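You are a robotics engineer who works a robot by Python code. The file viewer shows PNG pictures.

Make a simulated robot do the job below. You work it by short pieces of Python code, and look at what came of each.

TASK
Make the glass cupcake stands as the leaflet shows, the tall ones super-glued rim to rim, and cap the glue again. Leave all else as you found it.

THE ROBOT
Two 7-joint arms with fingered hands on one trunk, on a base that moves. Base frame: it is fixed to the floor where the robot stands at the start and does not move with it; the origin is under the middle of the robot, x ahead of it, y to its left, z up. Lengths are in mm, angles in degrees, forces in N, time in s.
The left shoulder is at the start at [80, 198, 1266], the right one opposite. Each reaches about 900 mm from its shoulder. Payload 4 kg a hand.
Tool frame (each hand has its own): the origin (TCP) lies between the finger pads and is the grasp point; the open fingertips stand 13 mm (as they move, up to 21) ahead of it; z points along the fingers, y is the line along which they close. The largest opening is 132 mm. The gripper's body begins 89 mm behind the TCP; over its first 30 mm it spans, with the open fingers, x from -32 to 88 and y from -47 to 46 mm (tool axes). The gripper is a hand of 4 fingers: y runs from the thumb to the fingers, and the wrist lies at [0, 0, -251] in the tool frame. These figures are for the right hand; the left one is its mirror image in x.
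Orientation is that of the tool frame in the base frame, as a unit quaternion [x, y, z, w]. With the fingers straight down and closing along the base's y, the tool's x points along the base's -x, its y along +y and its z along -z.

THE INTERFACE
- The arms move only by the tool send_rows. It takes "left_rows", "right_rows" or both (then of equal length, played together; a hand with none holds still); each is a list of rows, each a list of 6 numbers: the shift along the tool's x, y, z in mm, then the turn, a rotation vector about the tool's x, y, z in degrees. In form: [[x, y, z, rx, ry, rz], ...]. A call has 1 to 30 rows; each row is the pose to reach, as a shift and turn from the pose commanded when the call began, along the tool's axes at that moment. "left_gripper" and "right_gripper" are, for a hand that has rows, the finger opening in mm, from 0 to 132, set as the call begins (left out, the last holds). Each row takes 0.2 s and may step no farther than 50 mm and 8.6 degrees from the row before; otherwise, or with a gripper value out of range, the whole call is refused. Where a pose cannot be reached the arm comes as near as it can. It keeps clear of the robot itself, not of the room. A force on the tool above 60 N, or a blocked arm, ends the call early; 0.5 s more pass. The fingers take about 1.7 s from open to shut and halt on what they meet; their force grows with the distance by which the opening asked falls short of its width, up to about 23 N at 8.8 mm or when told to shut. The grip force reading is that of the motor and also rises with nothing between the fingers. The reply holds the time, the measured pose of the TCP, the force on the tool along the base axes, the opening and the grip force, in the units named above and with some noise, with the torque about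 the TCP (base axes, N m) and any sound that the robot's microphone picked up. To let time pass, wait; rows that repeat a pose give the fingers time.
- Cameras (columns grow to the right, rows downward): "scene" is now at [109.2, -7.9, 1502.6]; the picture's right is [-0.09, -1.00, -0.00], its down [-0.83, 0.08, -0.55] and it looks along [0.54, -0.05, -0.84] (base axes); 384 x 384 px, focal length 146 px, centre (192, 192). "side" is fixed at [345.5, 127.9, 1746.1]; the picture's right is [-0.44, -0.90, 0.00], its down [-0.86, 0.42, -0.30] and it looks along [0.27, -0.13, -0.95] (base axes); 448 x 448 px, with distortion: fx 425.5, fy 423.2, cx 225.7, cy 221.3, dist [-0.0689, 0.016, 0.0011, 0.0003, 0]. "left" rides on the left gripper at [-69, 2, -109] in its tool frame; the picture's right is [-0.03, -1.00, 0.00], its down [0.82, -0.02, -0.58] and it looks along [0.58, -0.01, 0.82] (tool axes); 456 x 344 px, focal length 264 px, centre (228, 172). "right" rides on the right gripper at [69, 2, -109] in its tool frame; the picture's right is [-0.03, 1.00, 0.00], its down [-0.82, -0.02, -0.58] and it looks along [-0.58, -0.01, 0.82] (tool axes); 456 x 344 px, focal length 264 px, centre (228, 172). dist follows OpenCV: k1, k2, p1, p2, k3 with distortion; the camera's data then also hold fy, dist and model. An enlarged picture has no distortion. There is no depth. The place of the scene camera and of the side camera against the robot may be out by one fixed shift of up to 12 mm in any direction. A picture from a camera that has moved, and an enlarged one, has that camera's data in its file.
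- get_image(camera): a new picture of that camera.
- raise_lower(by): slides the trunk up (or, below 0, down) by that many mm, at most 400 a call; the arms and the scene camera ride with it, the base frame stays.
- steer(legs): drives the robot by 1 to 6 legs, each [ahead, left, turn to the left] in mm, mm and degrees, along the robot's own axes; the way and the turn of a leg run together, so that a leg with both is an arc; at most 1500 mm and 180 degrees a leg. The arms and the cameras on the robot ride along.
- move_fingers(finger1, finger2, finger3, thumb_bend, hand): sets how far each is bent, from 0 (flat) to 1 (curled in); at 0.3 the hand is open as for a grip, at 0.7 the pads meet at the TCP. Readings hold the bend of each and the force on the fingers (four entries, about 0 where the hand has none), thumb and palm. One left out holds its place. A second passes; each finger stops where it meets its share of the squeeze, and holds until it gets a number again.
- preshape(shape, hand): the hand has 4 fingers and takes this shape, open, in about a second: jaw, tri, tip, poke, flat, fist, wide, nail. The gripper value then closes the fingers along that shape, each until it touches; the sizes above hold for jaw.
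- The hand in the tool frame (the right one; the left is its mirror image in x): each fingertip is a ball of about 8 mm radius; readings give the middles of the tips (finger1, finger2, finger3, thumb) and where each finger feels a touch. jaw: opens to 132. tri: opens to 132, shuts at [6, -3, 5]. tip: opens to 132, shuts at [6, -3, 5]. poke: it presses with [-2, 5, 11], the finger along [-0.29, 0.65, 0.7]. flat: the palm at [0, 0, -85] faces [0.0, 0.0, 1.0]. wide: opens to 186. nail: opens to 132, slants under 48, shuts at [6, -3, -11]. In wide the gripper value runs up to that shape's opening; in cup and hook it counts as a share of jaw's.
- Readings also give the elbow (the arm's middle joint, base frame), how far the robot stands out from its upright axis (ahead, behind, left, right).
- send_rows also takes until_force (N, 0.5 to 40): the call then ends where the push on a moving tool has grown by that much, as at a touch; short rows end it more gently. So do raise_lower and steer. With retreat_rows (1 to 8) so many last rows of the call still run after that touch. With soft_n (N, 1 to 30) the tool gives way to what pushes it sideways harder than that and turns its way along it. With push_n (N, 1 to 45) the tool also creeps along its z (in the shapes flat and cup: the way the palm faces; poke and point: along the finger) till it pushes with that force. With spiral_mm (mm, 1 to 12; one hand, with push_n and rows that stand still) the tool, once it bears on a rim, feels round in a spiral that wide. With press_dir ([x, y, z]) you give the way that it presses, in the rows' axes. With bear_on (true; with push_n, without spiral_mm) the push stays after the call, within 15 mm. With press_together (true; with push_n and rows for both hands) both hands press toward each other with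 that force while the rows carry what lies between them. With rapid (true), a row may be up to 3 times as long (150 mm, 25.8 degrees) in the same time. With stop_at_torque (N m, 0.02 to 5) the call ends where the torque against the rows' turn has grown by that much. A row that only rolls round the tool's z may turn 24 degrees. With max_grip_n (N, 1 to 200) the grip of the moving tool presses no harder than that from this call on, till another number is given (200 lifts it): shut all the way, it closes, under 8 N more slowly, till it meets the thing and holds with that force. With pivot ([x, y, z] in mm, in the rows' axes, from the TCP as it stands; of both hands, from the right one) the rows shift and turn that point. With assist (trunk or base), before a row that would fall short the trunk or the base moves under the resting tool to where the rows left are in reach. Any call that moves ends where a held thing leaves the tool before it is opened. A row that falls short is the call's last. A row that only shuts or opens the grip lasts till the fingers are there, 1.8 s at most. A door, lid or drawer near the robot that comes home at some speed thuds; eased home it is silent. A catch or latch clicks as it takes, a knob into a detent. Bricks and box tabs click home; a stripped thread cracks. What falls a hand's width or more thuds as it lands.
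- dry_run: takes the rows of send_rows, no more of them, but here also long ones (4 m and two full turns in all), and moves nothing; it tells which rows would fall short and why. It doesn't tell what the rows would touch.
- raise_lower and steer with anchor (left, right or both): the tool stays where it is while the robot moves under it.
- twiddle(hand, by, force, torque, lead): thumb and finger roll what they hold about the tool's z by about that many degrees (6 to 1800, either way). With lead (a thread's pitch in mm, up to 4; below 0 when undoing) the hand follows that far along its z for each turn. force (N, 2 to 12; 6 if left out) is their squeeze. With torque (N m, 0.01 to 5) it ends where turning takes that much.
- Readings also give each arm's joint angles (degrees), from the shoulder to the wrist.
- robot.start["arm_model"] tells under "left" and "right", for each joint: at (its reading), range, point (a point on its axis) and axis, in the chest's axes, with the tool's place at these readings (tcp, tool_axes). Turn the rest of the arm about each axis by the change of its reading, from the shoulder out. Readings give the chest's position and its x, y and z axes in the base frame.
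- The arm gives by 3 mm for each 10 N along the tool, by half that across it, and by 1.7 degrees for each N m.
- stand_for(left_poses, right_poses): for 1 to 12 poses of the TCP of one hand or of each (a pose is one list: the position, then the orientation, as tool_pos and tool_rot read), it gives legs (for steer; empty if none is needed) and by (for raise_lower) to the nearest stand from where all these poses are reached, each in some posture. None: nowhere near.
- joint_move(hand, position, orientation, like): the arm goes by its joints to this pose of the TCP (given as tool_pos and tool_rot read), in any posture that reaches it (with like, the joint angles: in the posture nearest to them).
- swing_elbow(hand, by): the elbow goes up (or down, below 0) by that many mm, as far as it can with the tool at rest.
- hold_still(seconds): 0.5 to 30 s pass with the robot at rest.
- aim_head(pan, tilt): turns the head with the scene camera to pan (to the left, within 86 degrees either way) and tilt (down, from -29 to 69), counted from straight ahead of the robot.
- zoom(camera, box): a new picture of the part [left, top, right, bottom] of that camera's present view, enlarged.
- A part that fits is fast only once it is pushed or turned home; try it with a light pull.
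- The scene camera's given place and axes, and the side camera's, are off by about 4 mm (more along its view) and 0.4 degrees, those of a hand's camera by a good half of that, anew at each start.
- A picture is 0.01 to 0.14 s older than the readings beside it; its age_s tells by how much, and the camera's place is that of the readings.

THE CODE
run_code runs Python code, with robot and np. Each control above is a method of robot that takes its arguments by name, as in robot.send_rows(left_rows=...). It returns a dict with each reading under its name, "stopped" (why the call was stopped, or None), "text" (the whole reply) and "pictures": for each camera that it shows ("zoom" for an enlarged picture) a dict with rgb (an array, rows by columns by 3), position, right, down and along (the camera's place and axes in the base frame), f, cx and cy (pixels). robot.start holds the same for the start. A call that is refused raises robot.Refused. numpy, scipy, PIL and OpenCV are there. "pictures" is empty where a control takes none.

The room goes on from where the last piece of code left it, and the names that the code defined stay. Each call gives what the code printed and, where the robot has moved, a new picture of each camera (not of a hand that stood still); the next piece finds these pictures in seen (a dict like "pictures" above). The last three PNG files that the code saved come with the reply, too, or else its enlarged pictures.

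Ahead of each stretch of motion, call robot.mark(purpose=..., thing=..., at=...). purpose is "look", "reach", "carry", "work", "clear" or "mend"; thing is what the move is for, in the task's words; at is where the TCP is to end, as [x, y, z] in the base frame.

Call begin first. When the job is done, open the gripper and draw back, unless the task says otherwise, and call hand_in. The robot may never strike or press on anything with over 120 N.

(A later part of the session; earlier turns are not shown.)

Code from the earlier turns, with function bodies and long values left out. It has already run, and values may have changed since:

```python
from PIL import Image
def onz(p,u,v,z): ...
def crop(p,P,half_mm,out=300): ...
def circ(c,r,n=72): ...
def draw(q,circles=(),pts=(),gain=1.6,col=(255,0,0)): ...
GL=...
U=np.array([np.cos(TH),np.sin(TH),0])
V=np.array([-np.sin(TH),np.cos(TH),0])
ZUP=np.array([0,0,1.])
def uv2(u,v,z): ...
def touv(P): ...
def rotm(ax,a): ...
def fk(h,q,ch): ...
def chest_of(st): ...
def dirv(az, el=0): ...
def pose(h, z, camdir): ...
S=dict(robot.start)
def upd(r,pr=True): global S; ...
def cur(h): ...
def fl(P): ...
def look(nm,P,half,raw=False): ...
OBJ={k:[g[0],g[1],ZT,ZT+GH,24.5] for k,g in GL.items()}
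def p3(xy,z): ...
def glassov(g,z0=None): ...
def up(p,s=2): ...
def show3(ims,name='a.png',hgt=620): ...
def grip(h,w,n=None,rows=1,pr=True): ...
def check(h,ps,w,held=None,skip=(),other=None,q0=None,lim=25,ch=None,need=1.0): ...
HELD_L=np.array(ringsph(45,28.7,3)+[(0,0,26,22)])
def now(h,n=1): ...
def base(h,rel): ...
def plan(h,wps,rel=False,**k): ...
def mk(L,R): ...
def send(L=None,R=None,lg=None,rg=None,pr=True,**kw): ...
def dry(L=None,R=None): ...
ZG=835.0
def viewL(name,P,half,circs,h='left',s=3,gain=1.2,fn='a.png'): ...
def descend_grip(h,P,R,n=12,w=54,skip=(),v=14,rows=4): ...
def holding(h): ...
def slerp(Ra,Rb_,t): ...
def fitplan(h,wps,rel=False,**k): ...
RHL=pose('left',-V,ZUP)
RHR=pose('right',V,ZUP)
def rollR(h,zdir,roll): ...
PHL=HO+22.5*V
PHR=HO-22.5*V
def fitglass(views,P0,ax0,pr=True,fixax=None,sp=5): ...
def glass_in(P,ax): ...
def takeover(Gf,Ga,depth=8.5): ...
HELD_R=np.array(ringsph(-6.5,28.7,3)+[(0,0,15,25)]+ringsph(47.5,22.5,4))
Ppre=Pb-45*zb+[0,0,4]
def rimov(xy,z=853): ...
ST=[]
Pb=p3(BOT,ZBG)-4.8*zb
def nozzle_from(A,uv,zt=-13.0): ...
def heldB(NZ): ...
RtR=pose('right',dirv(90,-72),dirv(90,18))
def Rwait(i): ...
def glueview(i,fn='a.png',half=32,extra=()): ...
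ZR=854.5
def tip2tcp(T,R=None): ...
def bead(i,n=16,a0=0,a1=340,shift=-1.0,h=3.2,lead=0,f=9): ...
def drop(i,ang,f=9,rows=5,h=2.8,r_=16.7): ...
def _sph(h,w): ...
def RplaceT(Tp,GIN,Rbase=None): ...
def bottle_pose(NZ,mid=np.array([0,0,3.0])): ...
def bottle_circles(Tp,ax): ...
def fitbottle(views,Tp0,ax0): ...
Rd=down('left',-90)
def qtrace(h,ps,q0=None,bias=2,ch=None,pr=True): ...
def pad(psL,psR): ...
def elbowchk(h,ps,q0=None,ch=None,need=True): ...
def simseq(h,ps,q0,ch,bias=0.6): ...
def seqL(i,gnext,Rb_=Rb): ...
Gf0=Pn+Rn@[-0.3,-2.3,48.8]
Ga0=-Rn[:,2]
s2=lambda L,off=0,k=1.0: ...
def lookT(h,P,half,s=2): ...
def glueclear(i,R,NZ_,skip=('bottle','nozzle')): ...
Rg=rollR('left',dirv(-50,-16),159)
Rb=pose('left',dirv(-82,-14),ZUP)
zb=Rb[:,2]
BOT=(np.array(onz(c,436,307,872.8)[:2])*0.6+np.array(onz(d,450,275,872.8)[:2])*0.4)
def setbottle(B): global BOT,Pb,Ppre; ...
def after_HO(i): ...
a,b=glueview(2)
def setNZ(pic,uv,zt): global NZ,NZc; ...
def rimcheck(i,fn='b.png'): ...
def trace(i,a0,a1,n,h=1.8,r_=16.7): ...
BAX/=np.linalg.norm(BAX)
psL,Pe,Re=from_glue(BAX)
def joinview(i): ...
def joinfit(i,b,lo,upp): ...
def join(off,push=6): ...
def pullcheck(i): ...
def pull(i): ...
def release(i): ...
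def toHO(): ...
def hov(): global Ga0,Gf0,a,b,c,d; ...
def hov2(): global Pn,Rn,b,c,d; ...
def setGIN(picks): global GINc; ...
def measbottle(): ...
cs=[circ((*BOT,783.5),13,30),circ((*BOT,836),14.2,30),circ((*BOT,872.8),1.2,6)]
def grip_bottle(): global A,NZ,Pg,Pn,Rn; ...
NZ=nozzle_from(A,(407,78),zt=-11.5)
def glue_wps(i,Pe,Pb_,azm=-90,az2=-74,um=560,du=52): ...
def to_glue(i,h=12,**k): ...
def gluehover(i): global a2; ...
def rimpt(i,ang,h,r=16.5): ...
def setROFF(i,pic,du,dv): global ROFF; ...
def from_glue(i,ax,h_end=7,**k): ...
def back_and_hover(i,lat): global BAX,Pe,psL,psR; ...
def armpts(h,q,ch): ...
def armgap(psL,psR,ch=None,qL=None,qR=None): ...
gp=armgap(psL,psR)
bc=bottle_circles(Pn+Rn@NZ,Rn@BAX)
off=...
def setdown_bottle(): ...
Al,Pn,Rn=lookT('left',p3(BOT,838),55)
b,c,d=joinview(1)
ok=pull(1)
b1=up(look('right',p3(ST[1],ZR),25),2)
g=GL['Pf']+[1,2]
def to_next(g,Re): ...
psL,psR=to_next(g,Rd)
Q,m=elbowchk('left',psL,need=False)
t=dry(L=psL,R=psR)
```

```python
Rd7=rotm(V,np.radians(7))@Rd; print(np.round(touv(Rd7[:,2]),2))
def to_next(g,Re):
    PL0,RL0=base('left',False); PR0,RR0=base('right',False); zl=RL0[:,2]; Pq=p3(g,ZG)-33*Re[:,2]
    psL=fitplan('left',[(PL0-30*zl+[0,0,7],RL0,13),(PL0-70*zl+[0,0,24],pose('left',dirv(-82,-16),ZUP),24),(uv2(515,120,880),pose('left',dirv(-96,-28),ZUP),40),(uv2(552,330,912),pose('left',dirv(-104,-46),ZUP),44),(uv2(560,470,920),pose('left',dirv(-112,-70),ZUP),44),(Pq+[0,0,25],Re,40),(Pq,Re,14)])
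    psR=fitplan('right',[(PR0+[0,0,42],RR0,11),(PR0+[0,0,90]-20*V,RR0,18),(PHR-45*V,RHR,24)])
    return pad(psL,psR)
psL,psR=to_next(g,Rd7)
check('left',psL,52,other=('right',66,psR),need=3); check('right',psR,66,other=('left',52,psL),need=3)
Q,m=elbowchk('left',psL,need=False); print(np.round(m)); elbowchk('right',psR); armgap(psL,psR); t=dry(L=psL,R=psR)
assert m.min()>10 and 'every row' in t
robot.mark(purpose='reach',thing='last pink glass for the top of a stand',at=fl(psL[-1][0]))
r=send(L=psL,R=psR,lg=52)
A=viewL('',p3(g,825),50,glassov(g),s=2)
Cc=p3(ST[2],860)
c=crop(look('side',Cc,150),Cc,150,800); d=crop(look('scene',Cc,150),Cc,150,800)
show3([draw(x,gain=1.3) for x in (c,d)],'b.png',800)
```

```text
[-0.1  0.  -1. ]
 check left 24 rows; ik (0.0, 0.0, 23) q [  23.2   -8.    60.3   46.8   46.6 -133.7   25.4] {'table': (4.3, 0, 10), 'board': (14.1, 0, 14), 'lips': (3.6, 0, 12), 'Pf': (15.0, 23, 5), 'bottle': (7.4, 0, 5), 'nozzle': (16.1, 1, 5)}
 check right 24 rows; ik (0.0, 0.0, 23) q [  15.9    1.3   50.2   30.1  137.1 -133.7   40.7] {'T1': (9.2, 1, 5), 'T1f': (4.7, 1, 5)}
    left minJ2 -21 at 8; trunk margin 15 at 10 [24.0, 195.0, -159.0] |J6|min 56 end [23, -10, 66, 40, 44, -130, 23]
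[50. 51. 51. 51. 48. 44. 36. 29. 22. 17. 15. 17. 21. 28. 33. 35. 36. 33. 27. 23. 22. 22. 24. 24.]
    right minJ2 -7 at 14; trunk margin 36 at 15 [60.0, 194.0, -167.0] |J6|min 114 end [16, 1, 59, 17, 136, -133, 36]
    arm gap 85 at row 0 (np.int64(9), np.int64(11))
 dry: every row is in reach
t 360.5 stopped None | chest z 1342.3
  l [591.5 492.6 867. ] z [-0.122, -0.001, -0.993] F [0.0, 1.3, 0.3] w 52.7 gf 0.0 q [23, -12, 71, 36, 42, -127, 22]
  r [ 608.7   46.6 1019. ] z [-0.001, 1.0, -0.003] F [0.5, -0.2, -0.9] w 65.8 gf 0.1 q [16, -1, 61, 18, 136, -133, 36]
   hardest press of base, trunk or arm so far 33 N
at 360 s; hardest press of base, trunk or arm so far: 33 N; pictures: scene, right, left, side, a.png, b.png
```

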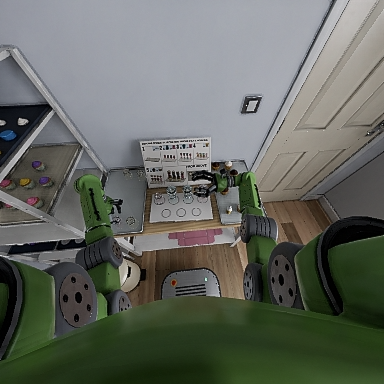

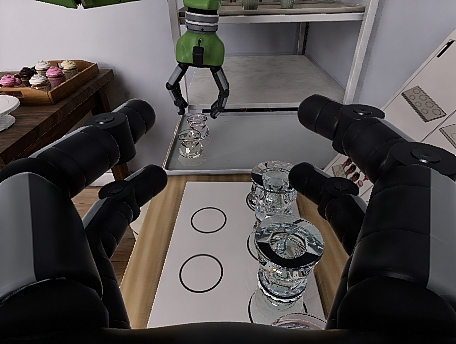

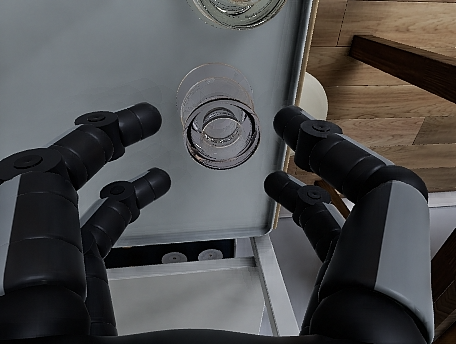

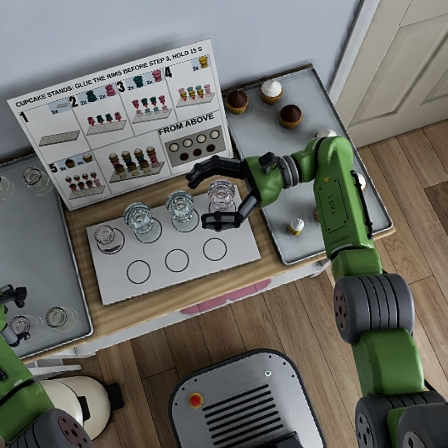

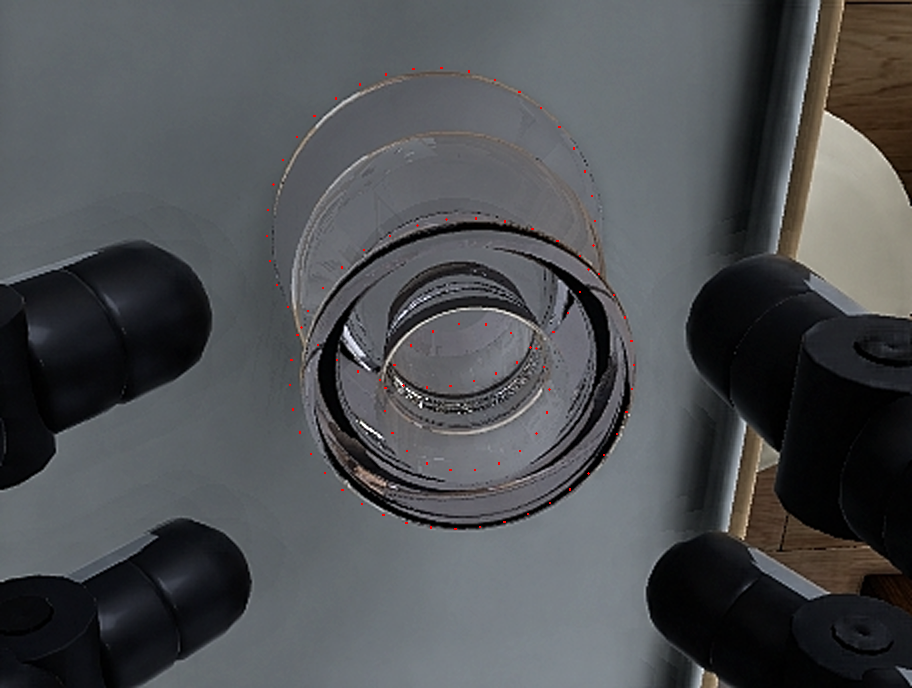

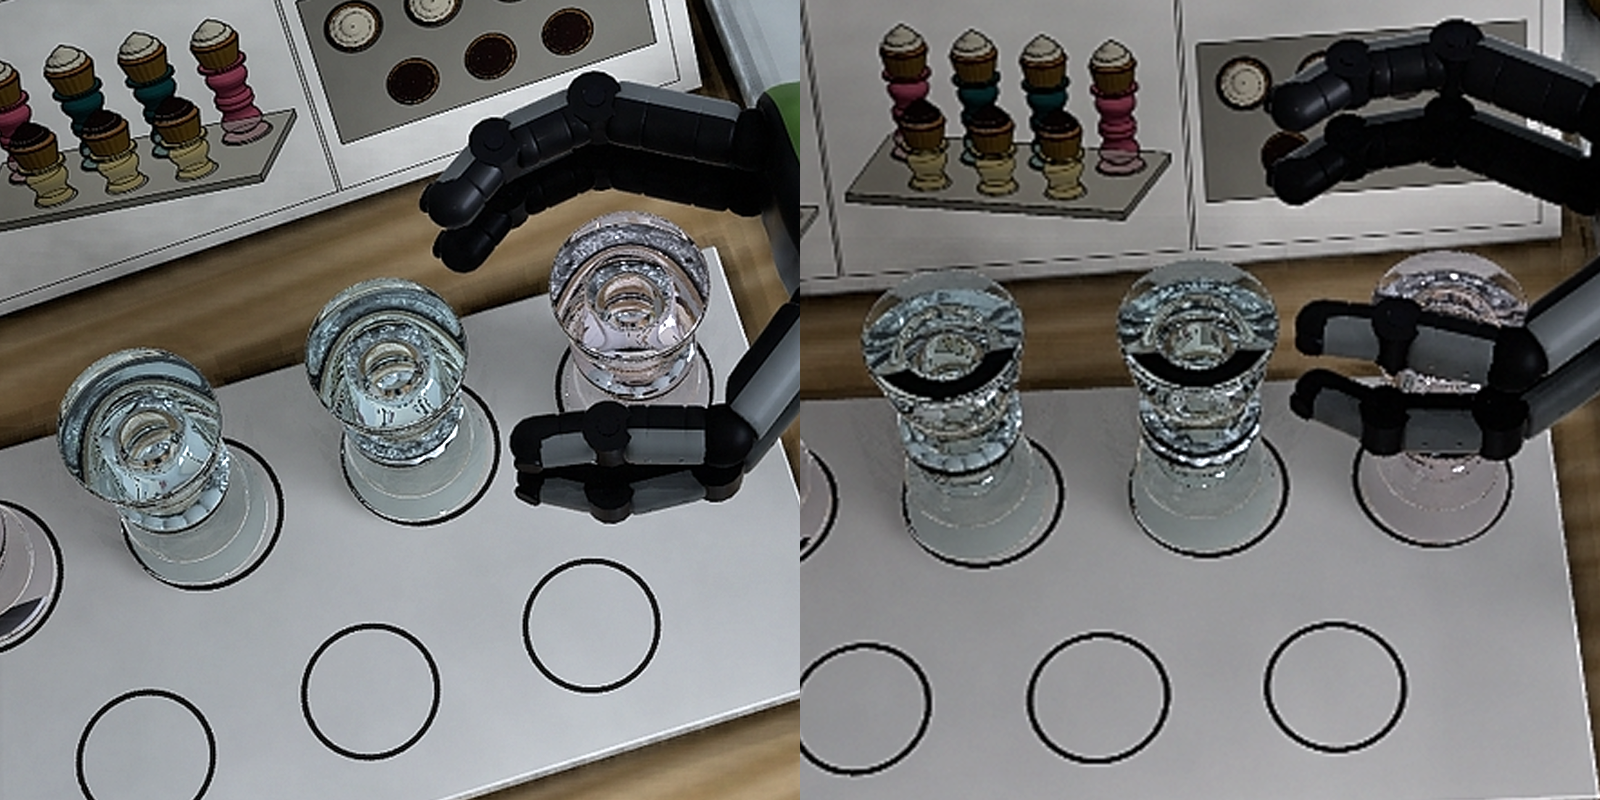

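```python
g2=g+0.2*U[:2]+0.4*V[:2]
robot.mark(purpose='reach',thing='last pink glass',at=fl(p3(g2,ZG)))
descend_grip('left',p3(g2,ZG),Rd7,w=52,skip=('Pf',)); assert holding('left')
del OBJ['Pf']
def toHO(azm=-100):
    P0,R0=base('left',False)
    return fitplan('left',[(P0+[0,0,76]+6*U,R0,22),((P0+PHL)/2*[1,1,0]+[0,0,978]+18*U,pose('left',dirv(azm,-48),ZUP),40),(PHL,RHL,36)])
ps=toHO(); check('left',ps,24,HELD_L,other=('right',66,[cur('right')]),need=4); elbowchk('left',ps); t=dry(L=ps); assert 'every row' in t
robot.mark(purpose='carry',thing='pink glass, to be turned over by a hand-over',at=fl(PHL))
r=send(L=ps); assert holding('left')
hov()
```

```text
check left 5 rows; ik (0.0, 0.0, 4) q [  23.5   -9.7   64.7   37.1   39.2 -121.9   18.1] {}
t 364.5 stopped None | chest z 1342.3
  l [587.1 492.8 834.8] z [-0.117, -0.002, -0.993] F [1.6, 0.4, 0.9] w 25.9 gf 8.2 q [24, -10, 64, 40, 40, -123, 18]
  r [ 608.8   46.6 1019. ] z [0.002, 1.0, -0.004] F [0.4, -0.3, -0.1] w 65.8 gf 0.1 q [16, -1, 61, 18, 136, -133, 36]
   left_mean force [0.08, -0.03, 0.11]
   left_touch [[-14.3, 13.0, 11.7], [13.9, 12.5, 9.1], [13.9, -16.1, 7.0], [-15.9, -18.9, -4.1]]
   right_mean force [0.13, 0.01, -0.04]
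   hardest press of base, trunk or arm so far 33 N
   tips [[-18.9, 15.7, 3.6], [17.8, 15.8, 3.8], [18.2, -18.1, 3.3], [-17.8, -19.5, 3.9]] ff [7.6, 6.9, 6.7, 0.0, 4.8, 0.1]
 check left 17 rows; ik (0.0, 0.0, 16) q [   9.5   -2.9   60.4   21.5  131.1 -123.7   31.8] {'table': (7.1, 0, 29)}
    left minJ2 -11 at 3; trunk margin 21 at 3 [49.0, 185.0, -165.0] |J6|min 123 end [10, -1, 71, 2, 130, -123, 24]
 dry: every row is in reach
t 368.3 stopped None | chest z 1342.1
  l [ 620.7  135.6 1018.6] z [0.004, -1.0, -0.004] F [0.8, -0.2, -1.2] w 22.8 gf 11.9 q [10, -2, 72, 3, 130, -123, 25]
  r [ 608.9   46.2 1018.9] z [0.0, 1.0, -0.002] F [-0.1, -0.1, 0.3] w 65.8 gf 0.1 q [16, -1, 61, 17, 135, -133, 36]
   left_touch [[-14.4, 12.8, 11.0], [14.8, 12.1, 5.1], [14.2, -15.5, 11.1], [-15.3, -18.5, -4.6]]
   hardest press of base, trunk or arm so far 33 N
[ 620.8  133.6 1019.8] [ 613.9   85.8 1017.8] [0.1 1.  0. ]
at 368 s; hardest press of base, trunk or arm so far: 33 N; pictures: scene, left, side, a.png, b.png
```

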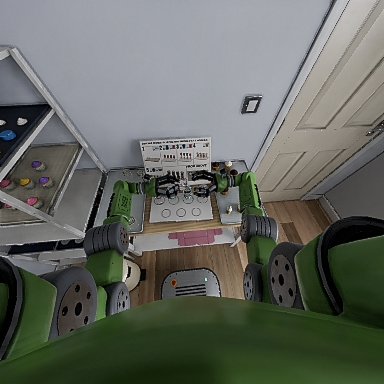

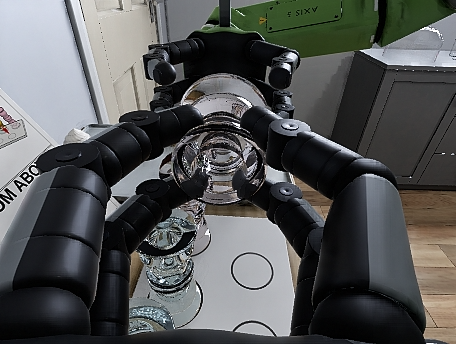

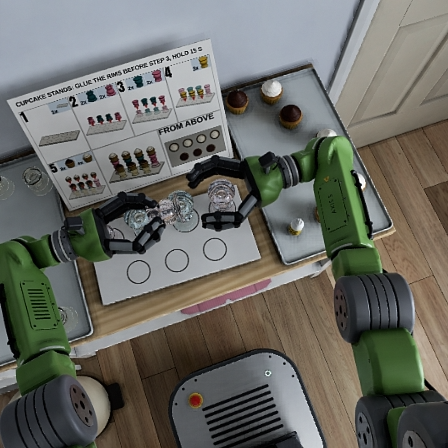

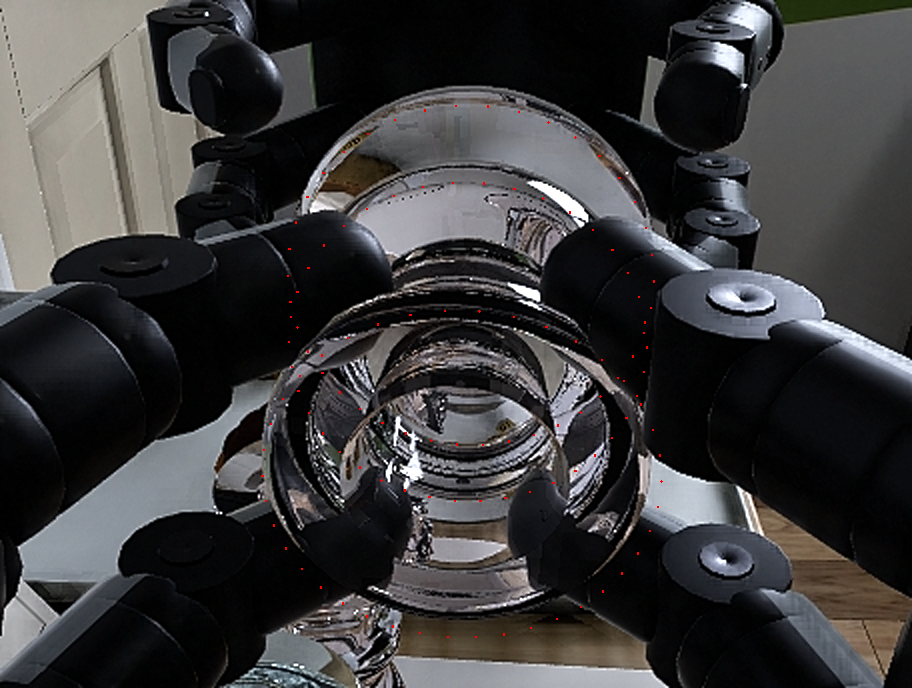

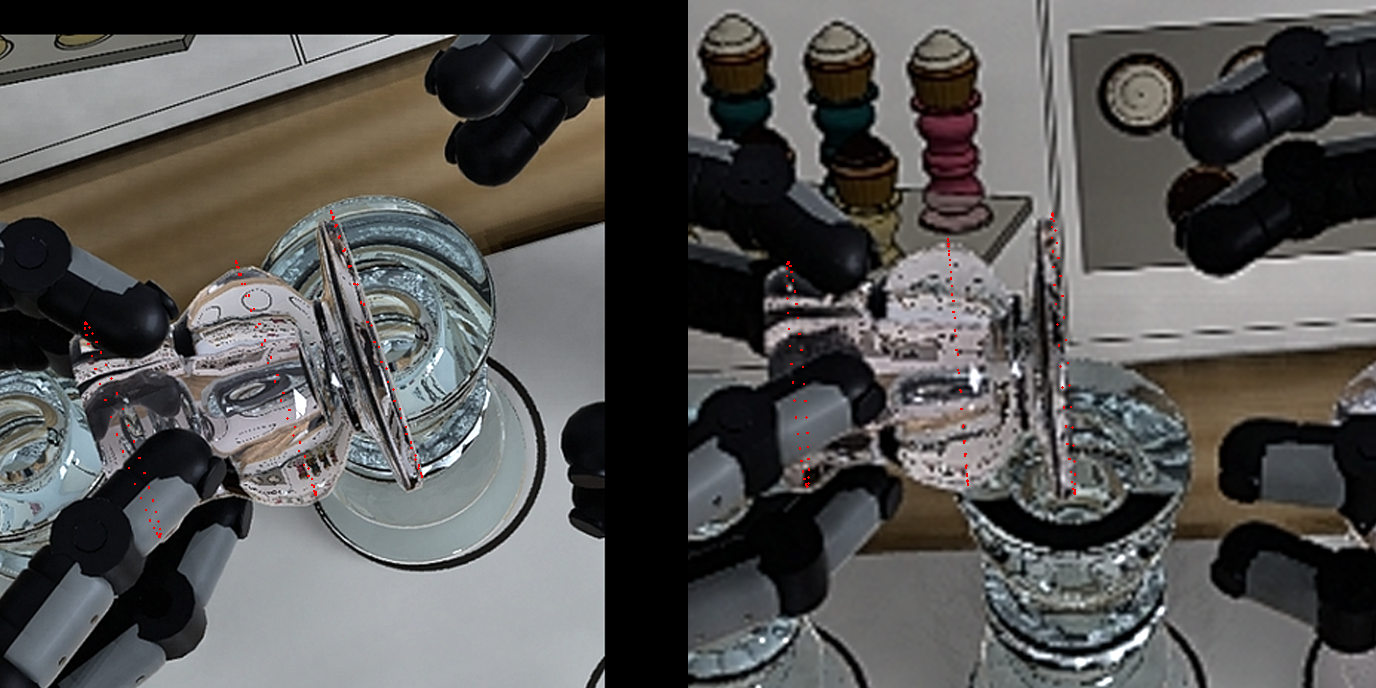

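```python
va=(a,{'foot':[(476,86),(380,114),(303,205),(580,120),(650,215)],'rim':[(262,460),(297,550),(458,617),(610,555),(650,465)]})
vc=(c,{'foot':[(326,220),(413,490),(386,355)],'belly':[(235,267),(303,506)]})
vd=(d,{'foot':s2([(1046,220),(1063,497),(1068,360)],688),'belly':s2([(940,246),(955,490)],688),'rim':s2([(775,272),(795,490)],688)})
Gf,Ga=fitglass([va,vc,vd],Gf0+[-1,1.5,2],Ga0,fixax=0.03); Pn,Rn=now('left'); print(Rn.T@(Gf-Pn),np.round(Rn.T@Ga,3).tolist())
gm=glass_in(Gf,Ga); show3([draw(x,gm,gain=1.3) for x in (a,c,d)],'c.png',688)
assert np.linalg.norm(Gf-Gf0)<7 and Ga@Ga0>0.995
robot.mark(purpose='reach',thing='pink glass, hand-over to turn it upside down',at=fl(Gf+8.5*Ga))
takeover(Gf,Ga); assert holding('right')
robot.mark(purpose='clear',thing='pink glass, handed over',at=fl(PHL))
grip('left',56); hov2()
```

```text
foot [ 612.    86.9 1019.6] axis [0.14, 0.99, -0.009] res [ 0.9  0.8  0.8 -0.1 -1.6  0.8 -0.2 -2.4 -2.4 -0.7  0.3  0.5 -0.3 -0.4  0.8 -0.2 -0.  -0.4 -1.1  0.8 -0.4  2. ]
[ 0.2 -3.8 47.3] [0.01, 0.034, -0.999]
 target [ 613.2   95.3 1019.5] got [ 612.9   96.6 1021.5]
t 371.9 stopped None | chest z 1342.1
  l [ 620.7  135.4 1018.6] z [0.005, -1.0, -0.007] F [1.1, -1.7, -1.7] w 23.1 gf 12.2 q [10, -2, 72, 3, 129, -123, 25]
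  r [ 612.8   97.  1021.3] z [0.032, 0.999, -0.01] F [-0.9, 2.3, 0.2] w 29.7 gf 11.8 q [10, -8, 65, 22, 129, -121, 31]
   left_mean force [0.27, -0.66, -1.78]
   left_touch [[-14.3, 12.6, 10.2], [15.2, 12.1, 6.3], [13.8, -16.5, 10.7], [-15.6, -18.4, -4.5]]
   right_mean force [-0.35, 0.52, -0.12]
   right_touch [[15.9, 22.5, -0.6], [-16.9, 21.7, 1.0], [-15.3, -19.1, 7.1], [16.8, -22.5, -5.0]]
   hardest press of base, trunk or arm so far 33 N
   tips [[17.8, 21.0, 4.0], [-18.4, 21.6, 4.5], [-18.0, -20.3, 5.4], [18.9, -22.6, 4.9]] ff [9.7, 11.9, 10.2, 0.0, 12.5, 0.1]
t 373.0 stopped None | chest z 1342.1
  l [ 620.6  136.1 1018.8] z [0.005, -1.0, -0.001] F [0.5, 0.4, 0.5] w 56.9 gf 0.0 q [10, -2, 72, 3, 130, -123, 25]
  r [ 613.3   94.8 1020.7] z [0.031, 0.999, -0.009] F [-0.4, -0.2, 0.1] w 29.4 gf 12.1 q [10, -7, 65, 22, 129, -121, 31]
   left_mean force [0.3, -1.26, -0.29]
   right_mean force [-0.3, 1.4, -0.19]
   right_touch [[15.7, 21.4, 1.5], [-15.6, 22.2, 0.1], [-14.9, -19.0, 5.7], [15.9, -21.8, -4.1]]
   hardest press of base, trunk or arm so far 33 N
   tips [[-18.2, 35.4, 4.5], [18.3, 35.6, 4.8], [17.9, -36.7, 5.0], [-19.9, -36.5, 5.6]] ff [0.1, 0.1, 0.1, 0.1, 0.0, 0.0]
at 373 s; hardest press of base, trunk or arm so far: 33 N; pictures: scene, right, left, side, c.png, b.png, a.png
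```

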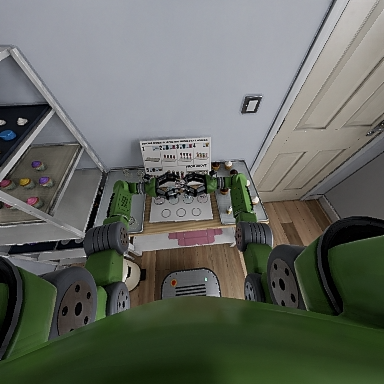

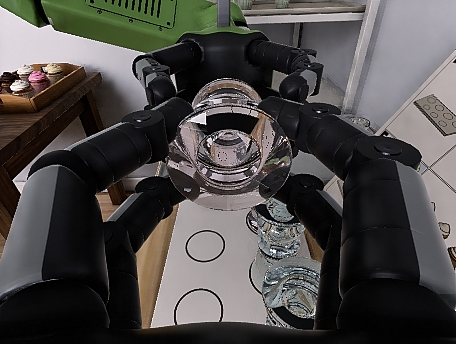

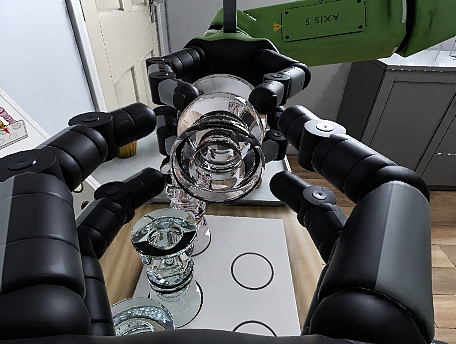

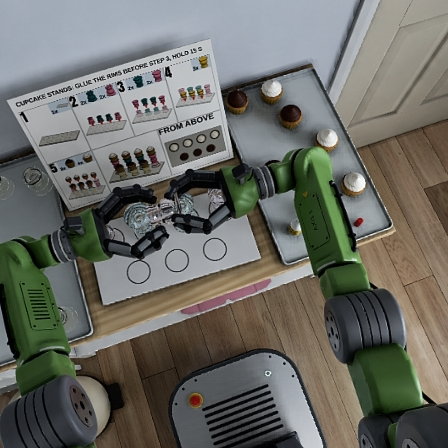

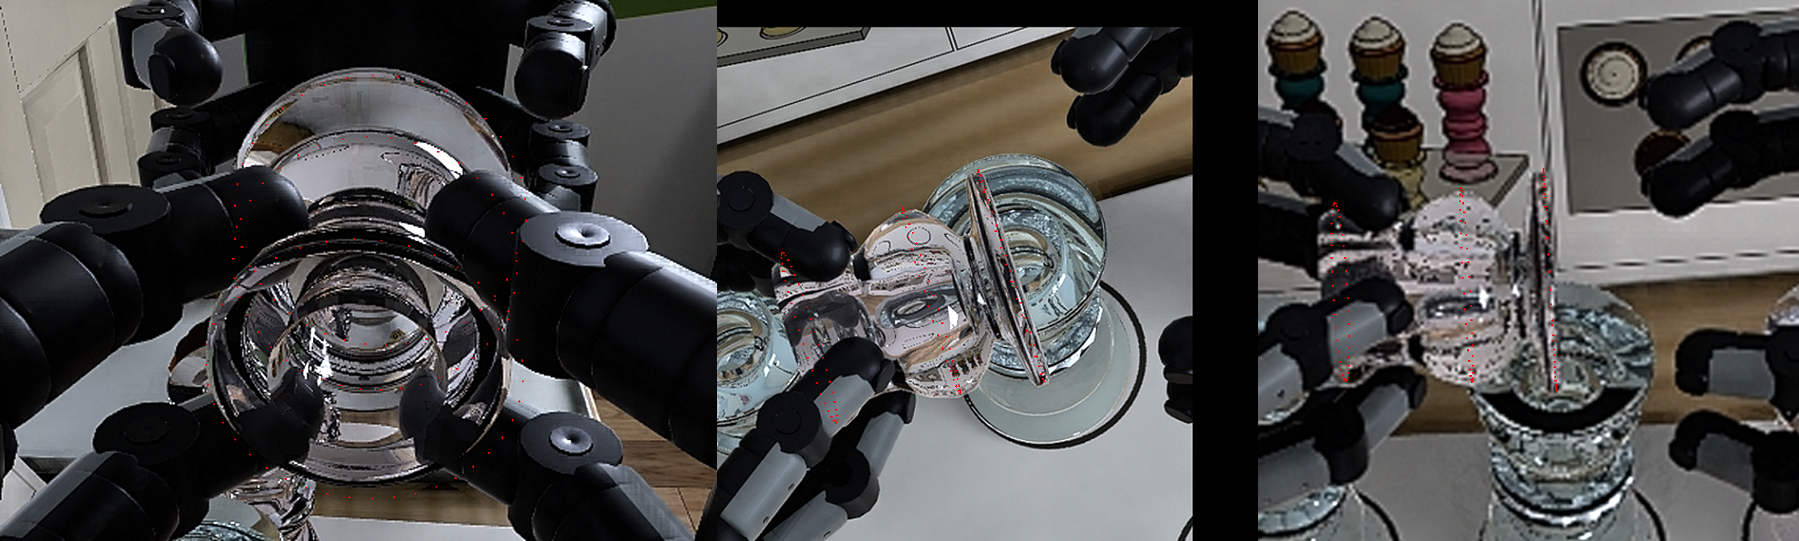

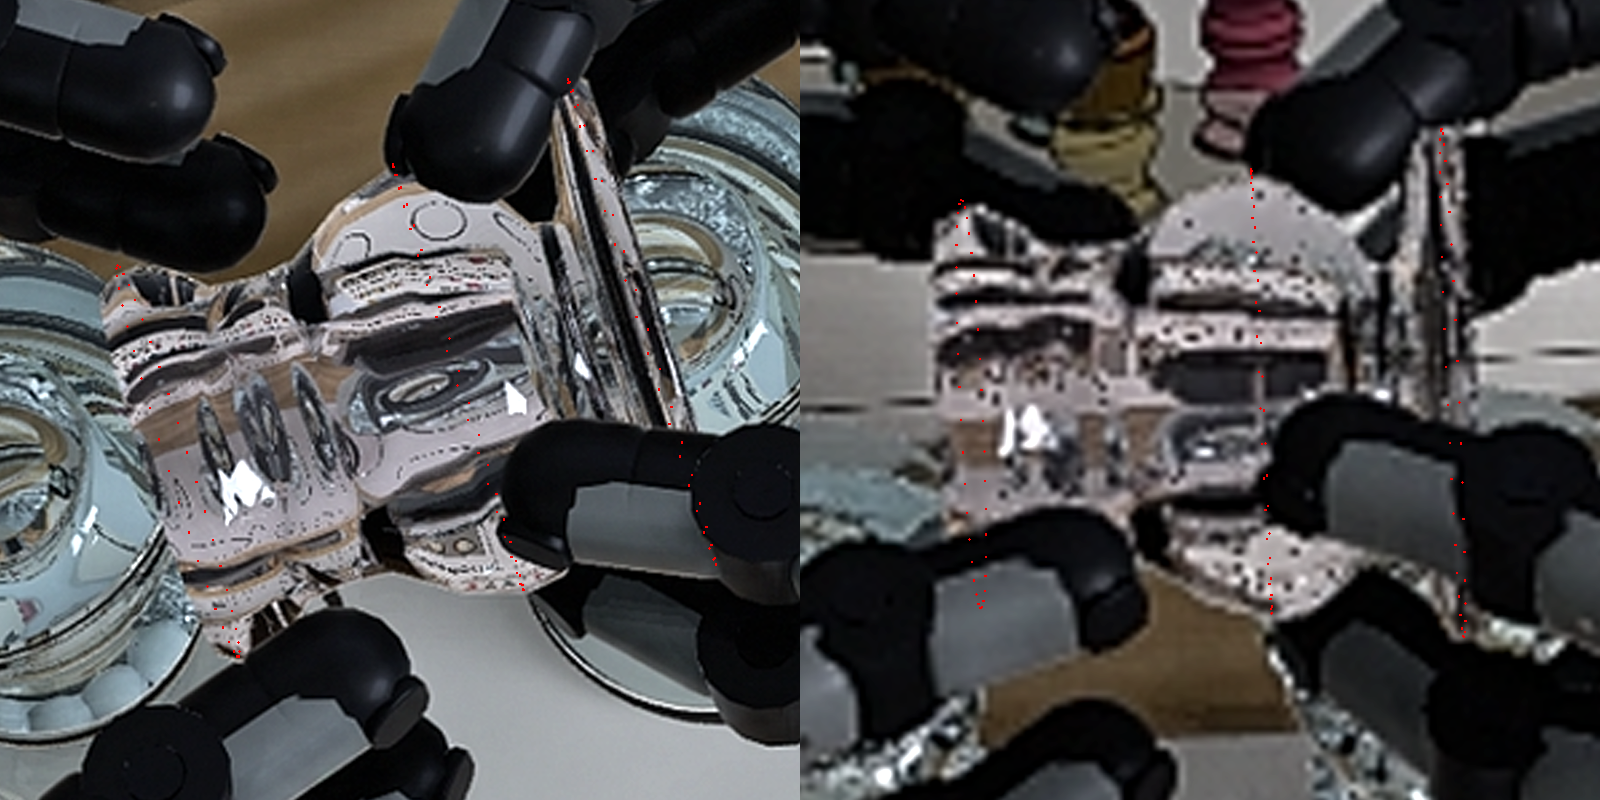

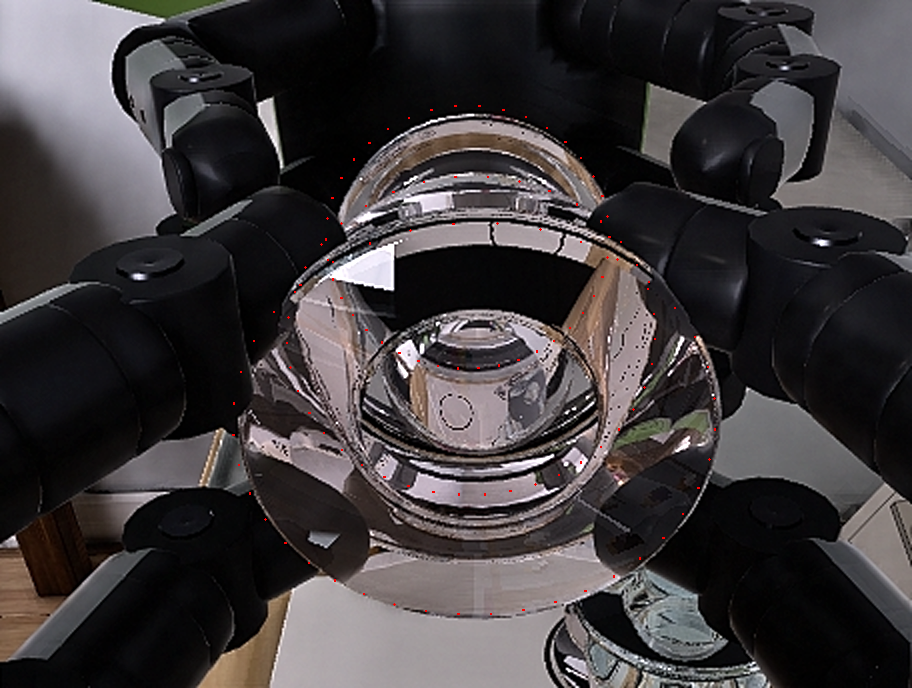

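```python
setGIN({'foot':[(480,213),(239,440),(480,617),(720,440),(292,290),(668,288),(305,558),(662,555)],'rim':[(474,113),(383,150),(567,150),(342,212),(602,203)]})
def after_HO(i):
    PL0,RL0=base('left',False); PR0,RR0=base('right',False)
    psL=fitplan('left',[(PL0+40*V,RL0,14),(uv2(556,235,975),pose('left',dirv(-90,-6),ZUP),30),(uv2(530,95,886),pose('left',dirv(-88,-14),ZUP),40),(Ppre+[0,0,10]-14*zb,Rb,30),(Ppre,Rb,12)])
    psR=fitplan('right',[(PR0-25*V,RR0,7),(PR0-20*V+25*U+[0,0,18],slerp(RR0,RtR,0.25),12),(Rwait(i),RtR,22)])
    return pad(psL,psR)
psL,psR=after_HO(0)
check('left',psL,52,other=('right',-32,psR),need=None); check('right',psR,32,HELD_R,other=('left',52,psL),need=None)
elbowchk('left',psL); elbowchk('right',psR); armgap(psL,psR); t=dry(L=psL,R=psR)
```

```text
foot [ 615.6   83.7 1018. ] axis [0.121, 0.993, 0.017] res [ 0.1 -0.  -0.2 -0.1  0.  -0.1 -0.   0.6  0.2 -0.2 -0.1  0.1 -0.1]
[ -0.8   3.4 -10.8] [0.027, -0.018, 0.999]
 check left 17 rows; ik (0.0, 0.0, 16) q [-26.9   0.2  31.1  34.2 107.3 -61.9  -3.7] {'table': (18.9, 16, 10), 'board': (17.7, 16, 17), 'lips': (9.4, 16, 15), 'T1f': (23.5, 7, 17), 'otherhand': (8.5, 0, 15)}
 check right 17 rows; ik (0.0, 0.0, 16) q [ -22.3   23.7   60.6   26.5   63.6 -129.3   74. ] {'otherhand': (8.5, 0, 39)}
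    left minJ2 -19 at 8; trunk margin 15 at 7 [27.0, 193.0, -160.0] |J6|min 62 end [-27, -1, 47, 12, 113, -62, -13]
    right minJ2 -7 at 0; trunk margin 36 at 0 [60.0, 194.0, -167.0] |J6|min 119 end [-22, 23, 67, 17, 60, -124, 70]
    arm gap 157 at row 16 (np.int64(9), np.int64(8))
 dry: every row is in reach
at 373 s; hardest press of base, trunk or arm so far: 33 N; pictures: scene, side
```

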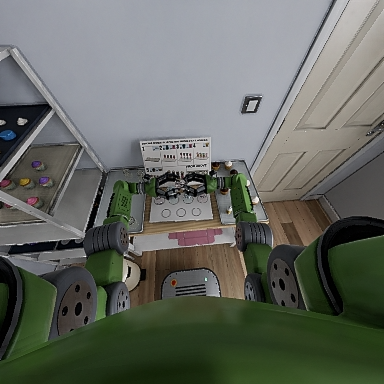

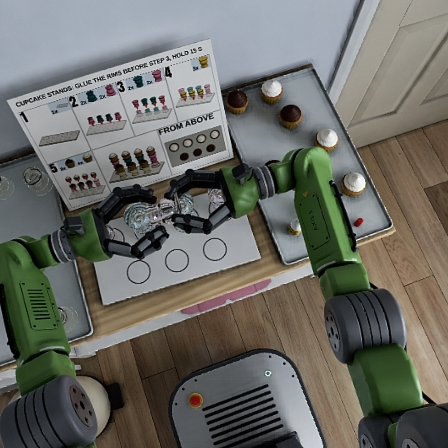

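```python
robot.mark(purpose='reach',thing='glue bottle',at=fl(Ppre))
r=send(L=psL,R=psR,lg=52)
cs=[circ((*BOT,783.5),13,30),circ((*BOT,836),14.2,30),circ((*BOT,872.8),1.2,6)]
A=viewL('',p3(BOT,828),55,cs,s=2)
b,Pn,Rn=lookT('right',p3(ST[0],ZR),45); Image.fromarray(draw(b,rimov(ST[0],ZR),gain=1.3)).save('b.png')
```

```text
t 376.9 stopped None | chest z 1339.2
  l [531.1 -92.2 829. ] z [0.134, -0.961, -0.24] F [-0.2, 0.2, 0.3] w 52.1 gf 0.1 q [-27, -2, 47, 15, 112, -62, -12]
  r [ 683.2  194.3 1042.2] z [0.001, 0.309, -0.951] F [0.2, -0.5, -2.2] w 28.7 gf 11.7 q [-22, 23, 68, 17, 60, -125, 70]
   right_touch [[15.9, 21.5, 3.6], [-16.3, 22.7, -0.6], [-16.3, -19.0, 5.9], [16.3, -20.9, -4.3]]
   hardest press of base, trunk or arm so far 33 N
at 377 s; hardest press of base, trunk or arm so far: 33 N; pictures: scene, right, left, side, a.png, b.png
```

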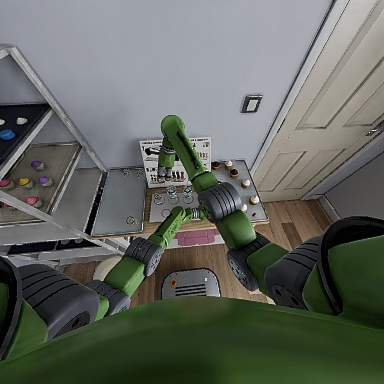

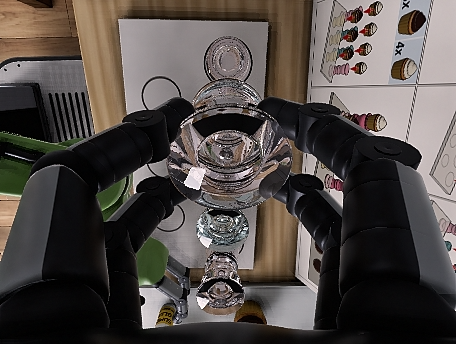

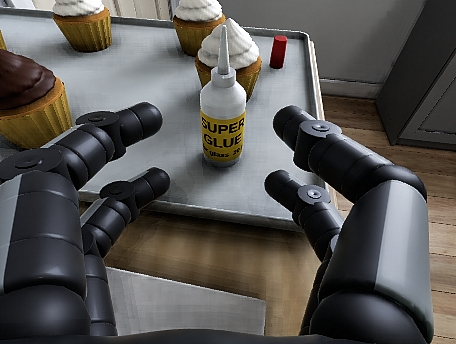

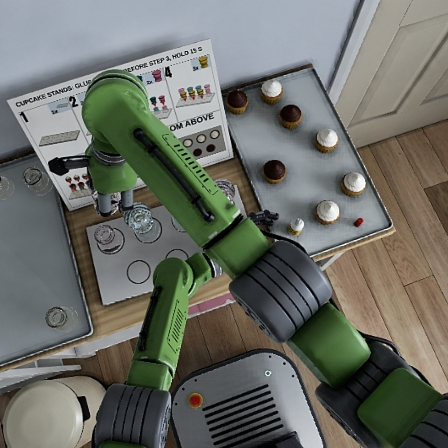

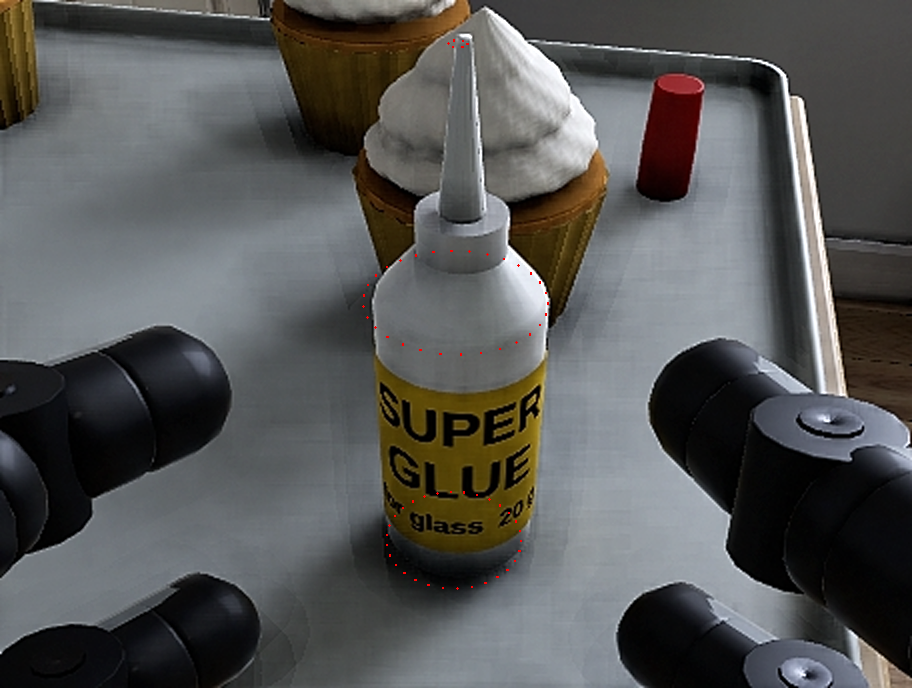

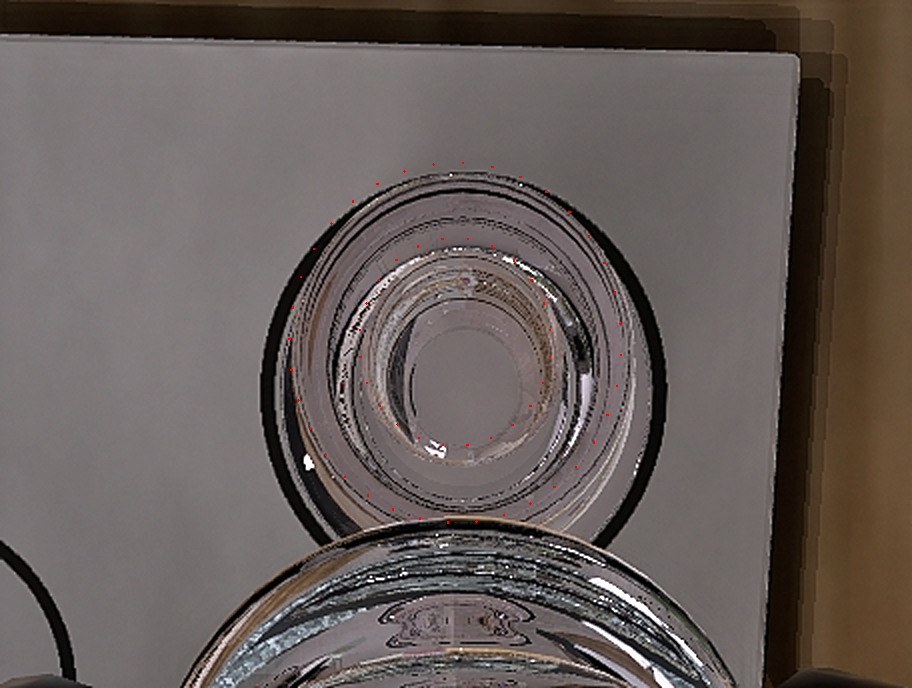

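```python
setbottle(BOT-1.0*U[:2]); Pb=Pb-1.2*U
cs=[circ((*BOT,783.5),13,30),circ((*BOT,836),14.2,30),circ((*BOT,872.8),1.2,6)]
grip_bottle(); ROFF=np.zeros(3); NZc=NZ.copy()
Rg_old=Rg
for az,ro in ((-50,159),(-60,155),(-66,152)):
    Rg=rollR('left',dirv(az,-16),ro); print(az,ro,glueclear(0,Rg,NZ+[0,3,0]))
    ps=to_glue(0,az2=-84,azm=-94,um=552,du=64); check('left',ps,22,heldB(NZ),skip=('bottle','nozzle'),other=('right',-32,[cur('right')]),need=None); Q,m=elbowchk('left',ps,need=False)
```

```text
check left 6 rows; ik (0.0, 0.0, 5) q [-32.3  10.8  24.7  24.9 112.6 -56.5 -12.4] {'table': (4.8, 5, 10), 'board': (12.8, 5, 19), 'lips': (4.2, 3, 16)}
t 381.5 stopped None | chest z 1336.3
  l [ 528.9 -136.3  815.2] z [0.134, -0.961, -0.242] F [-0.3, 0.3, 0.4] w 22.2 gf 3.6 q [-32, 10, 33, 14, 116, -57, -17]
  r [ 683.1  194.1 1042.2] z [0.001, 0.309, -0.951] F [-0.6, 0.1, -1.7] w 29.1 gf 12.0 q [-22, 23, 68, 17, 61, -125, 71]
   left_mean force [-0.11, -0.09, 0.12]
   left_touch [[-18.1, 13.1, 4.7], [18.0, 14.7, 7.2], [17.9, -12.8, 5.6], [-18.5, -13.7, 4.2]]
   right_mean force [-0.08, -0.02, -1.62]
   right_touch [[16.1, 20.7, 3.1], [-15.4, 22.7, -0.2], [-15.1, -19.1, 4.8], [16.1, -21.6, -4.4]]
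   hardest press of base, trunk or arm so far 33 N
   tips [[-18.3, 19.4, 4.8], [18.0, 20.0, 4.4], [17.8, -19.2, 4.6], [-18.6, -19.3, 5.1]] ff [3.3, 2.9, 3.3, 0.0, 2.7, 0.1]
NZ [-57.3  -0.5 -10.2]
-50 159 (14.4, 'B0', 30)
 check left 31 rows; ik (0.0, 0.0, 30) q [  21.2   -2.9   24.6   67.5   98.2  -85.3 -129.9] {'table': (5.1, 0, 27), 'board': (16.4, 0, 19), 'lips': (8.3, 0, 12), 'B0': (11.8, 30, 32), 'T3f': (24.0, 9, 17), 'T1': (12.9, 19, 10), 'T1f': (8.9, 19, 10)}
    left minJ2 -14 at 12; trunk margin 27 at 28 [54.0, 188.0, -166.0] |J6|min 57 end [21, -9, 39, 56, 99, -84, -134]
-60 155 (13.1, 'B0', 1)
 check left 28 rows; ik (0.0, 0.0, 27) q [  22.     6.2   22.6   57.5  104.2  -97.8 -126.7] {'table': (5.0, 0, 27), 'board': (16.3, 0, 19), 'lips': (8.2, 0, 12), 'B0': (11.7, 27, 32), 'T3f': (24.4, 9, 17), 'T1': (10.7, 18, 10), 'T1f': (6.7, 18, 10)}
    left minJ2 -14 at 11; trunk margin 30 at 15 [46.0, 197.0, -165.0] |J6|min 57 end [22, 2, 35, 47, 104, -97, -130]
-66 152 (11.2, 'B0', 1)
 check left 25 rows; ik (0.0, 0.0, 24) q [  22.    12.7   20.5   50.6  107.2 -104.7 -124.7] {'table': (4.9, 0, 27), 'board': (16.2, 0, 19), 'lips': (8.1, 0, 12), 'B0': (11.7, 24, 32), 'T3f': (23.9, 8, 17), 'T1': (9.5, 16, 10), 'T1f': (5.4, 16, 10)}
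    left minJ2 -14 at 10; trunk margin 30 at 13 [45.0, 198.0, -164.0] |J6|min 57 end [22, 9, 32, 40, 107, -104, -128]
at 381 s; hardest press of base, trunk or arm so far: 33 N; pictures: scene, left, side, a.png
```

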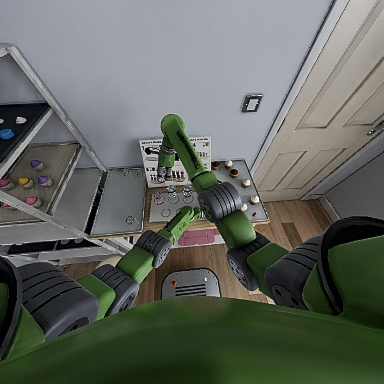

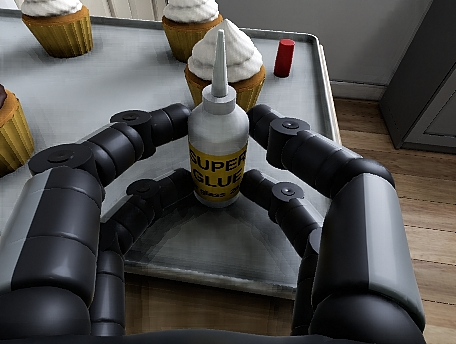

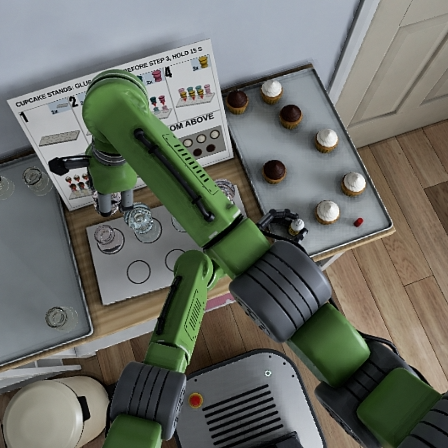

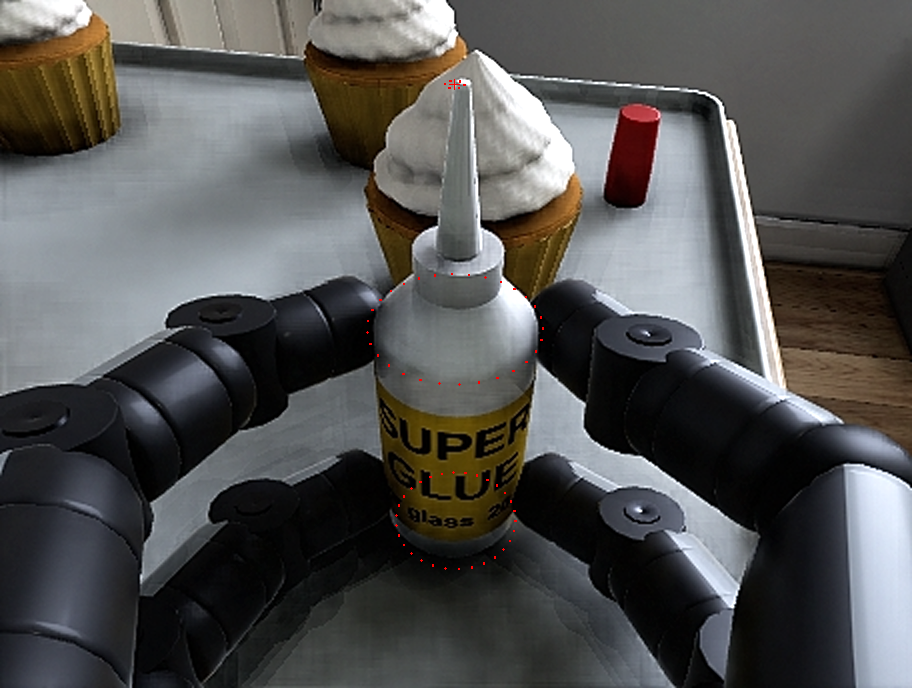

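```python
NZ=nozzle_from(A,(463,82),zt=-11.3); NZc=NZ.copy(); print(NZ)
Rg=rollR('left',dirv(-58,-16),157); GK=dict(az2=-80,azm=-92,um=548,du=74)
ps=to_glue(0,**GK); check('left',ps,22,heldB(NZ),skip=('bottle','nozzle'),other=('right',-32,[cur('right')]),need=4); elbowchk('left',ps); gp=armgap(ps,[cur('right')]); t=dry(L=ps); assert 'every row' in t and gp>20
robot.mark(purpose='carry',thing='glue bottle to the rim of the last pink glass',at=fl(ps[-1][0]))
r=send(L=ps); assert holding('left')
c,d=gluehover(0)
```

```text
[-57.7  -1.4 -11.3]
 check left 28 rows; ik (0.0, 0.0, 27) q [  21.7    3.4   24.2   59.4  103.   -95.2 -128.5] {'table': (5.0, 0, 27), 'board': (16.3, 0, 19), 'lips': (8.2, 0, 12), 'B0': (11.7, 27, 32), 'T1': (18.2, 18, 10), 'T1f': (14.0, 18, 10)}
    left minJ2 -16 at 12; trunk margin 22 at 16 [38.0, 193.0, -163.0] |J6|min 57 end [22, -2, 38, 48, 103, -94, -132]
    arm gap 124 at row 11 (np.int64(19), np.int64(29))
 dry: every row is in reach
t 387.6 stopped None | chest z 1338.5
  l [714.6 257.3 914.4] z [0.507, -0.816, -0.277] F [-0.1, 0.2, -1.0] w 22.9 gf 3.7 q [22, -1, 34, 50, 103, -95, -132]
  r [ 683.4  195.3 1043.7] z [0.001, 0.307, -0.952] F [-0.1, -0.2, -1.3] w 29.1 gf 12.8 q [-22, 23, 68, 17, 61, -125, 70]
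   left_touch [[-18.3, 12.9, 5.2], [18.2, 13.4, 5.6], [17.8, -12.8, 5.4], [-18.7, -13.0, 3.8]]
   right_touch [[15.9, 21.3, 3.7], [-16.2, 23.2, -0.4], [-14.6, -18.0, 5.1], [16.1, -20.9, -3.8]]
   hardest press of base, trunk or arm so far 33 N
tip rel [-7.  13.9 10.1]
at 388 s; hardest press of base, trunk or arm so far: 33 N; pictures: scene, left, side, a.png, b.png
```

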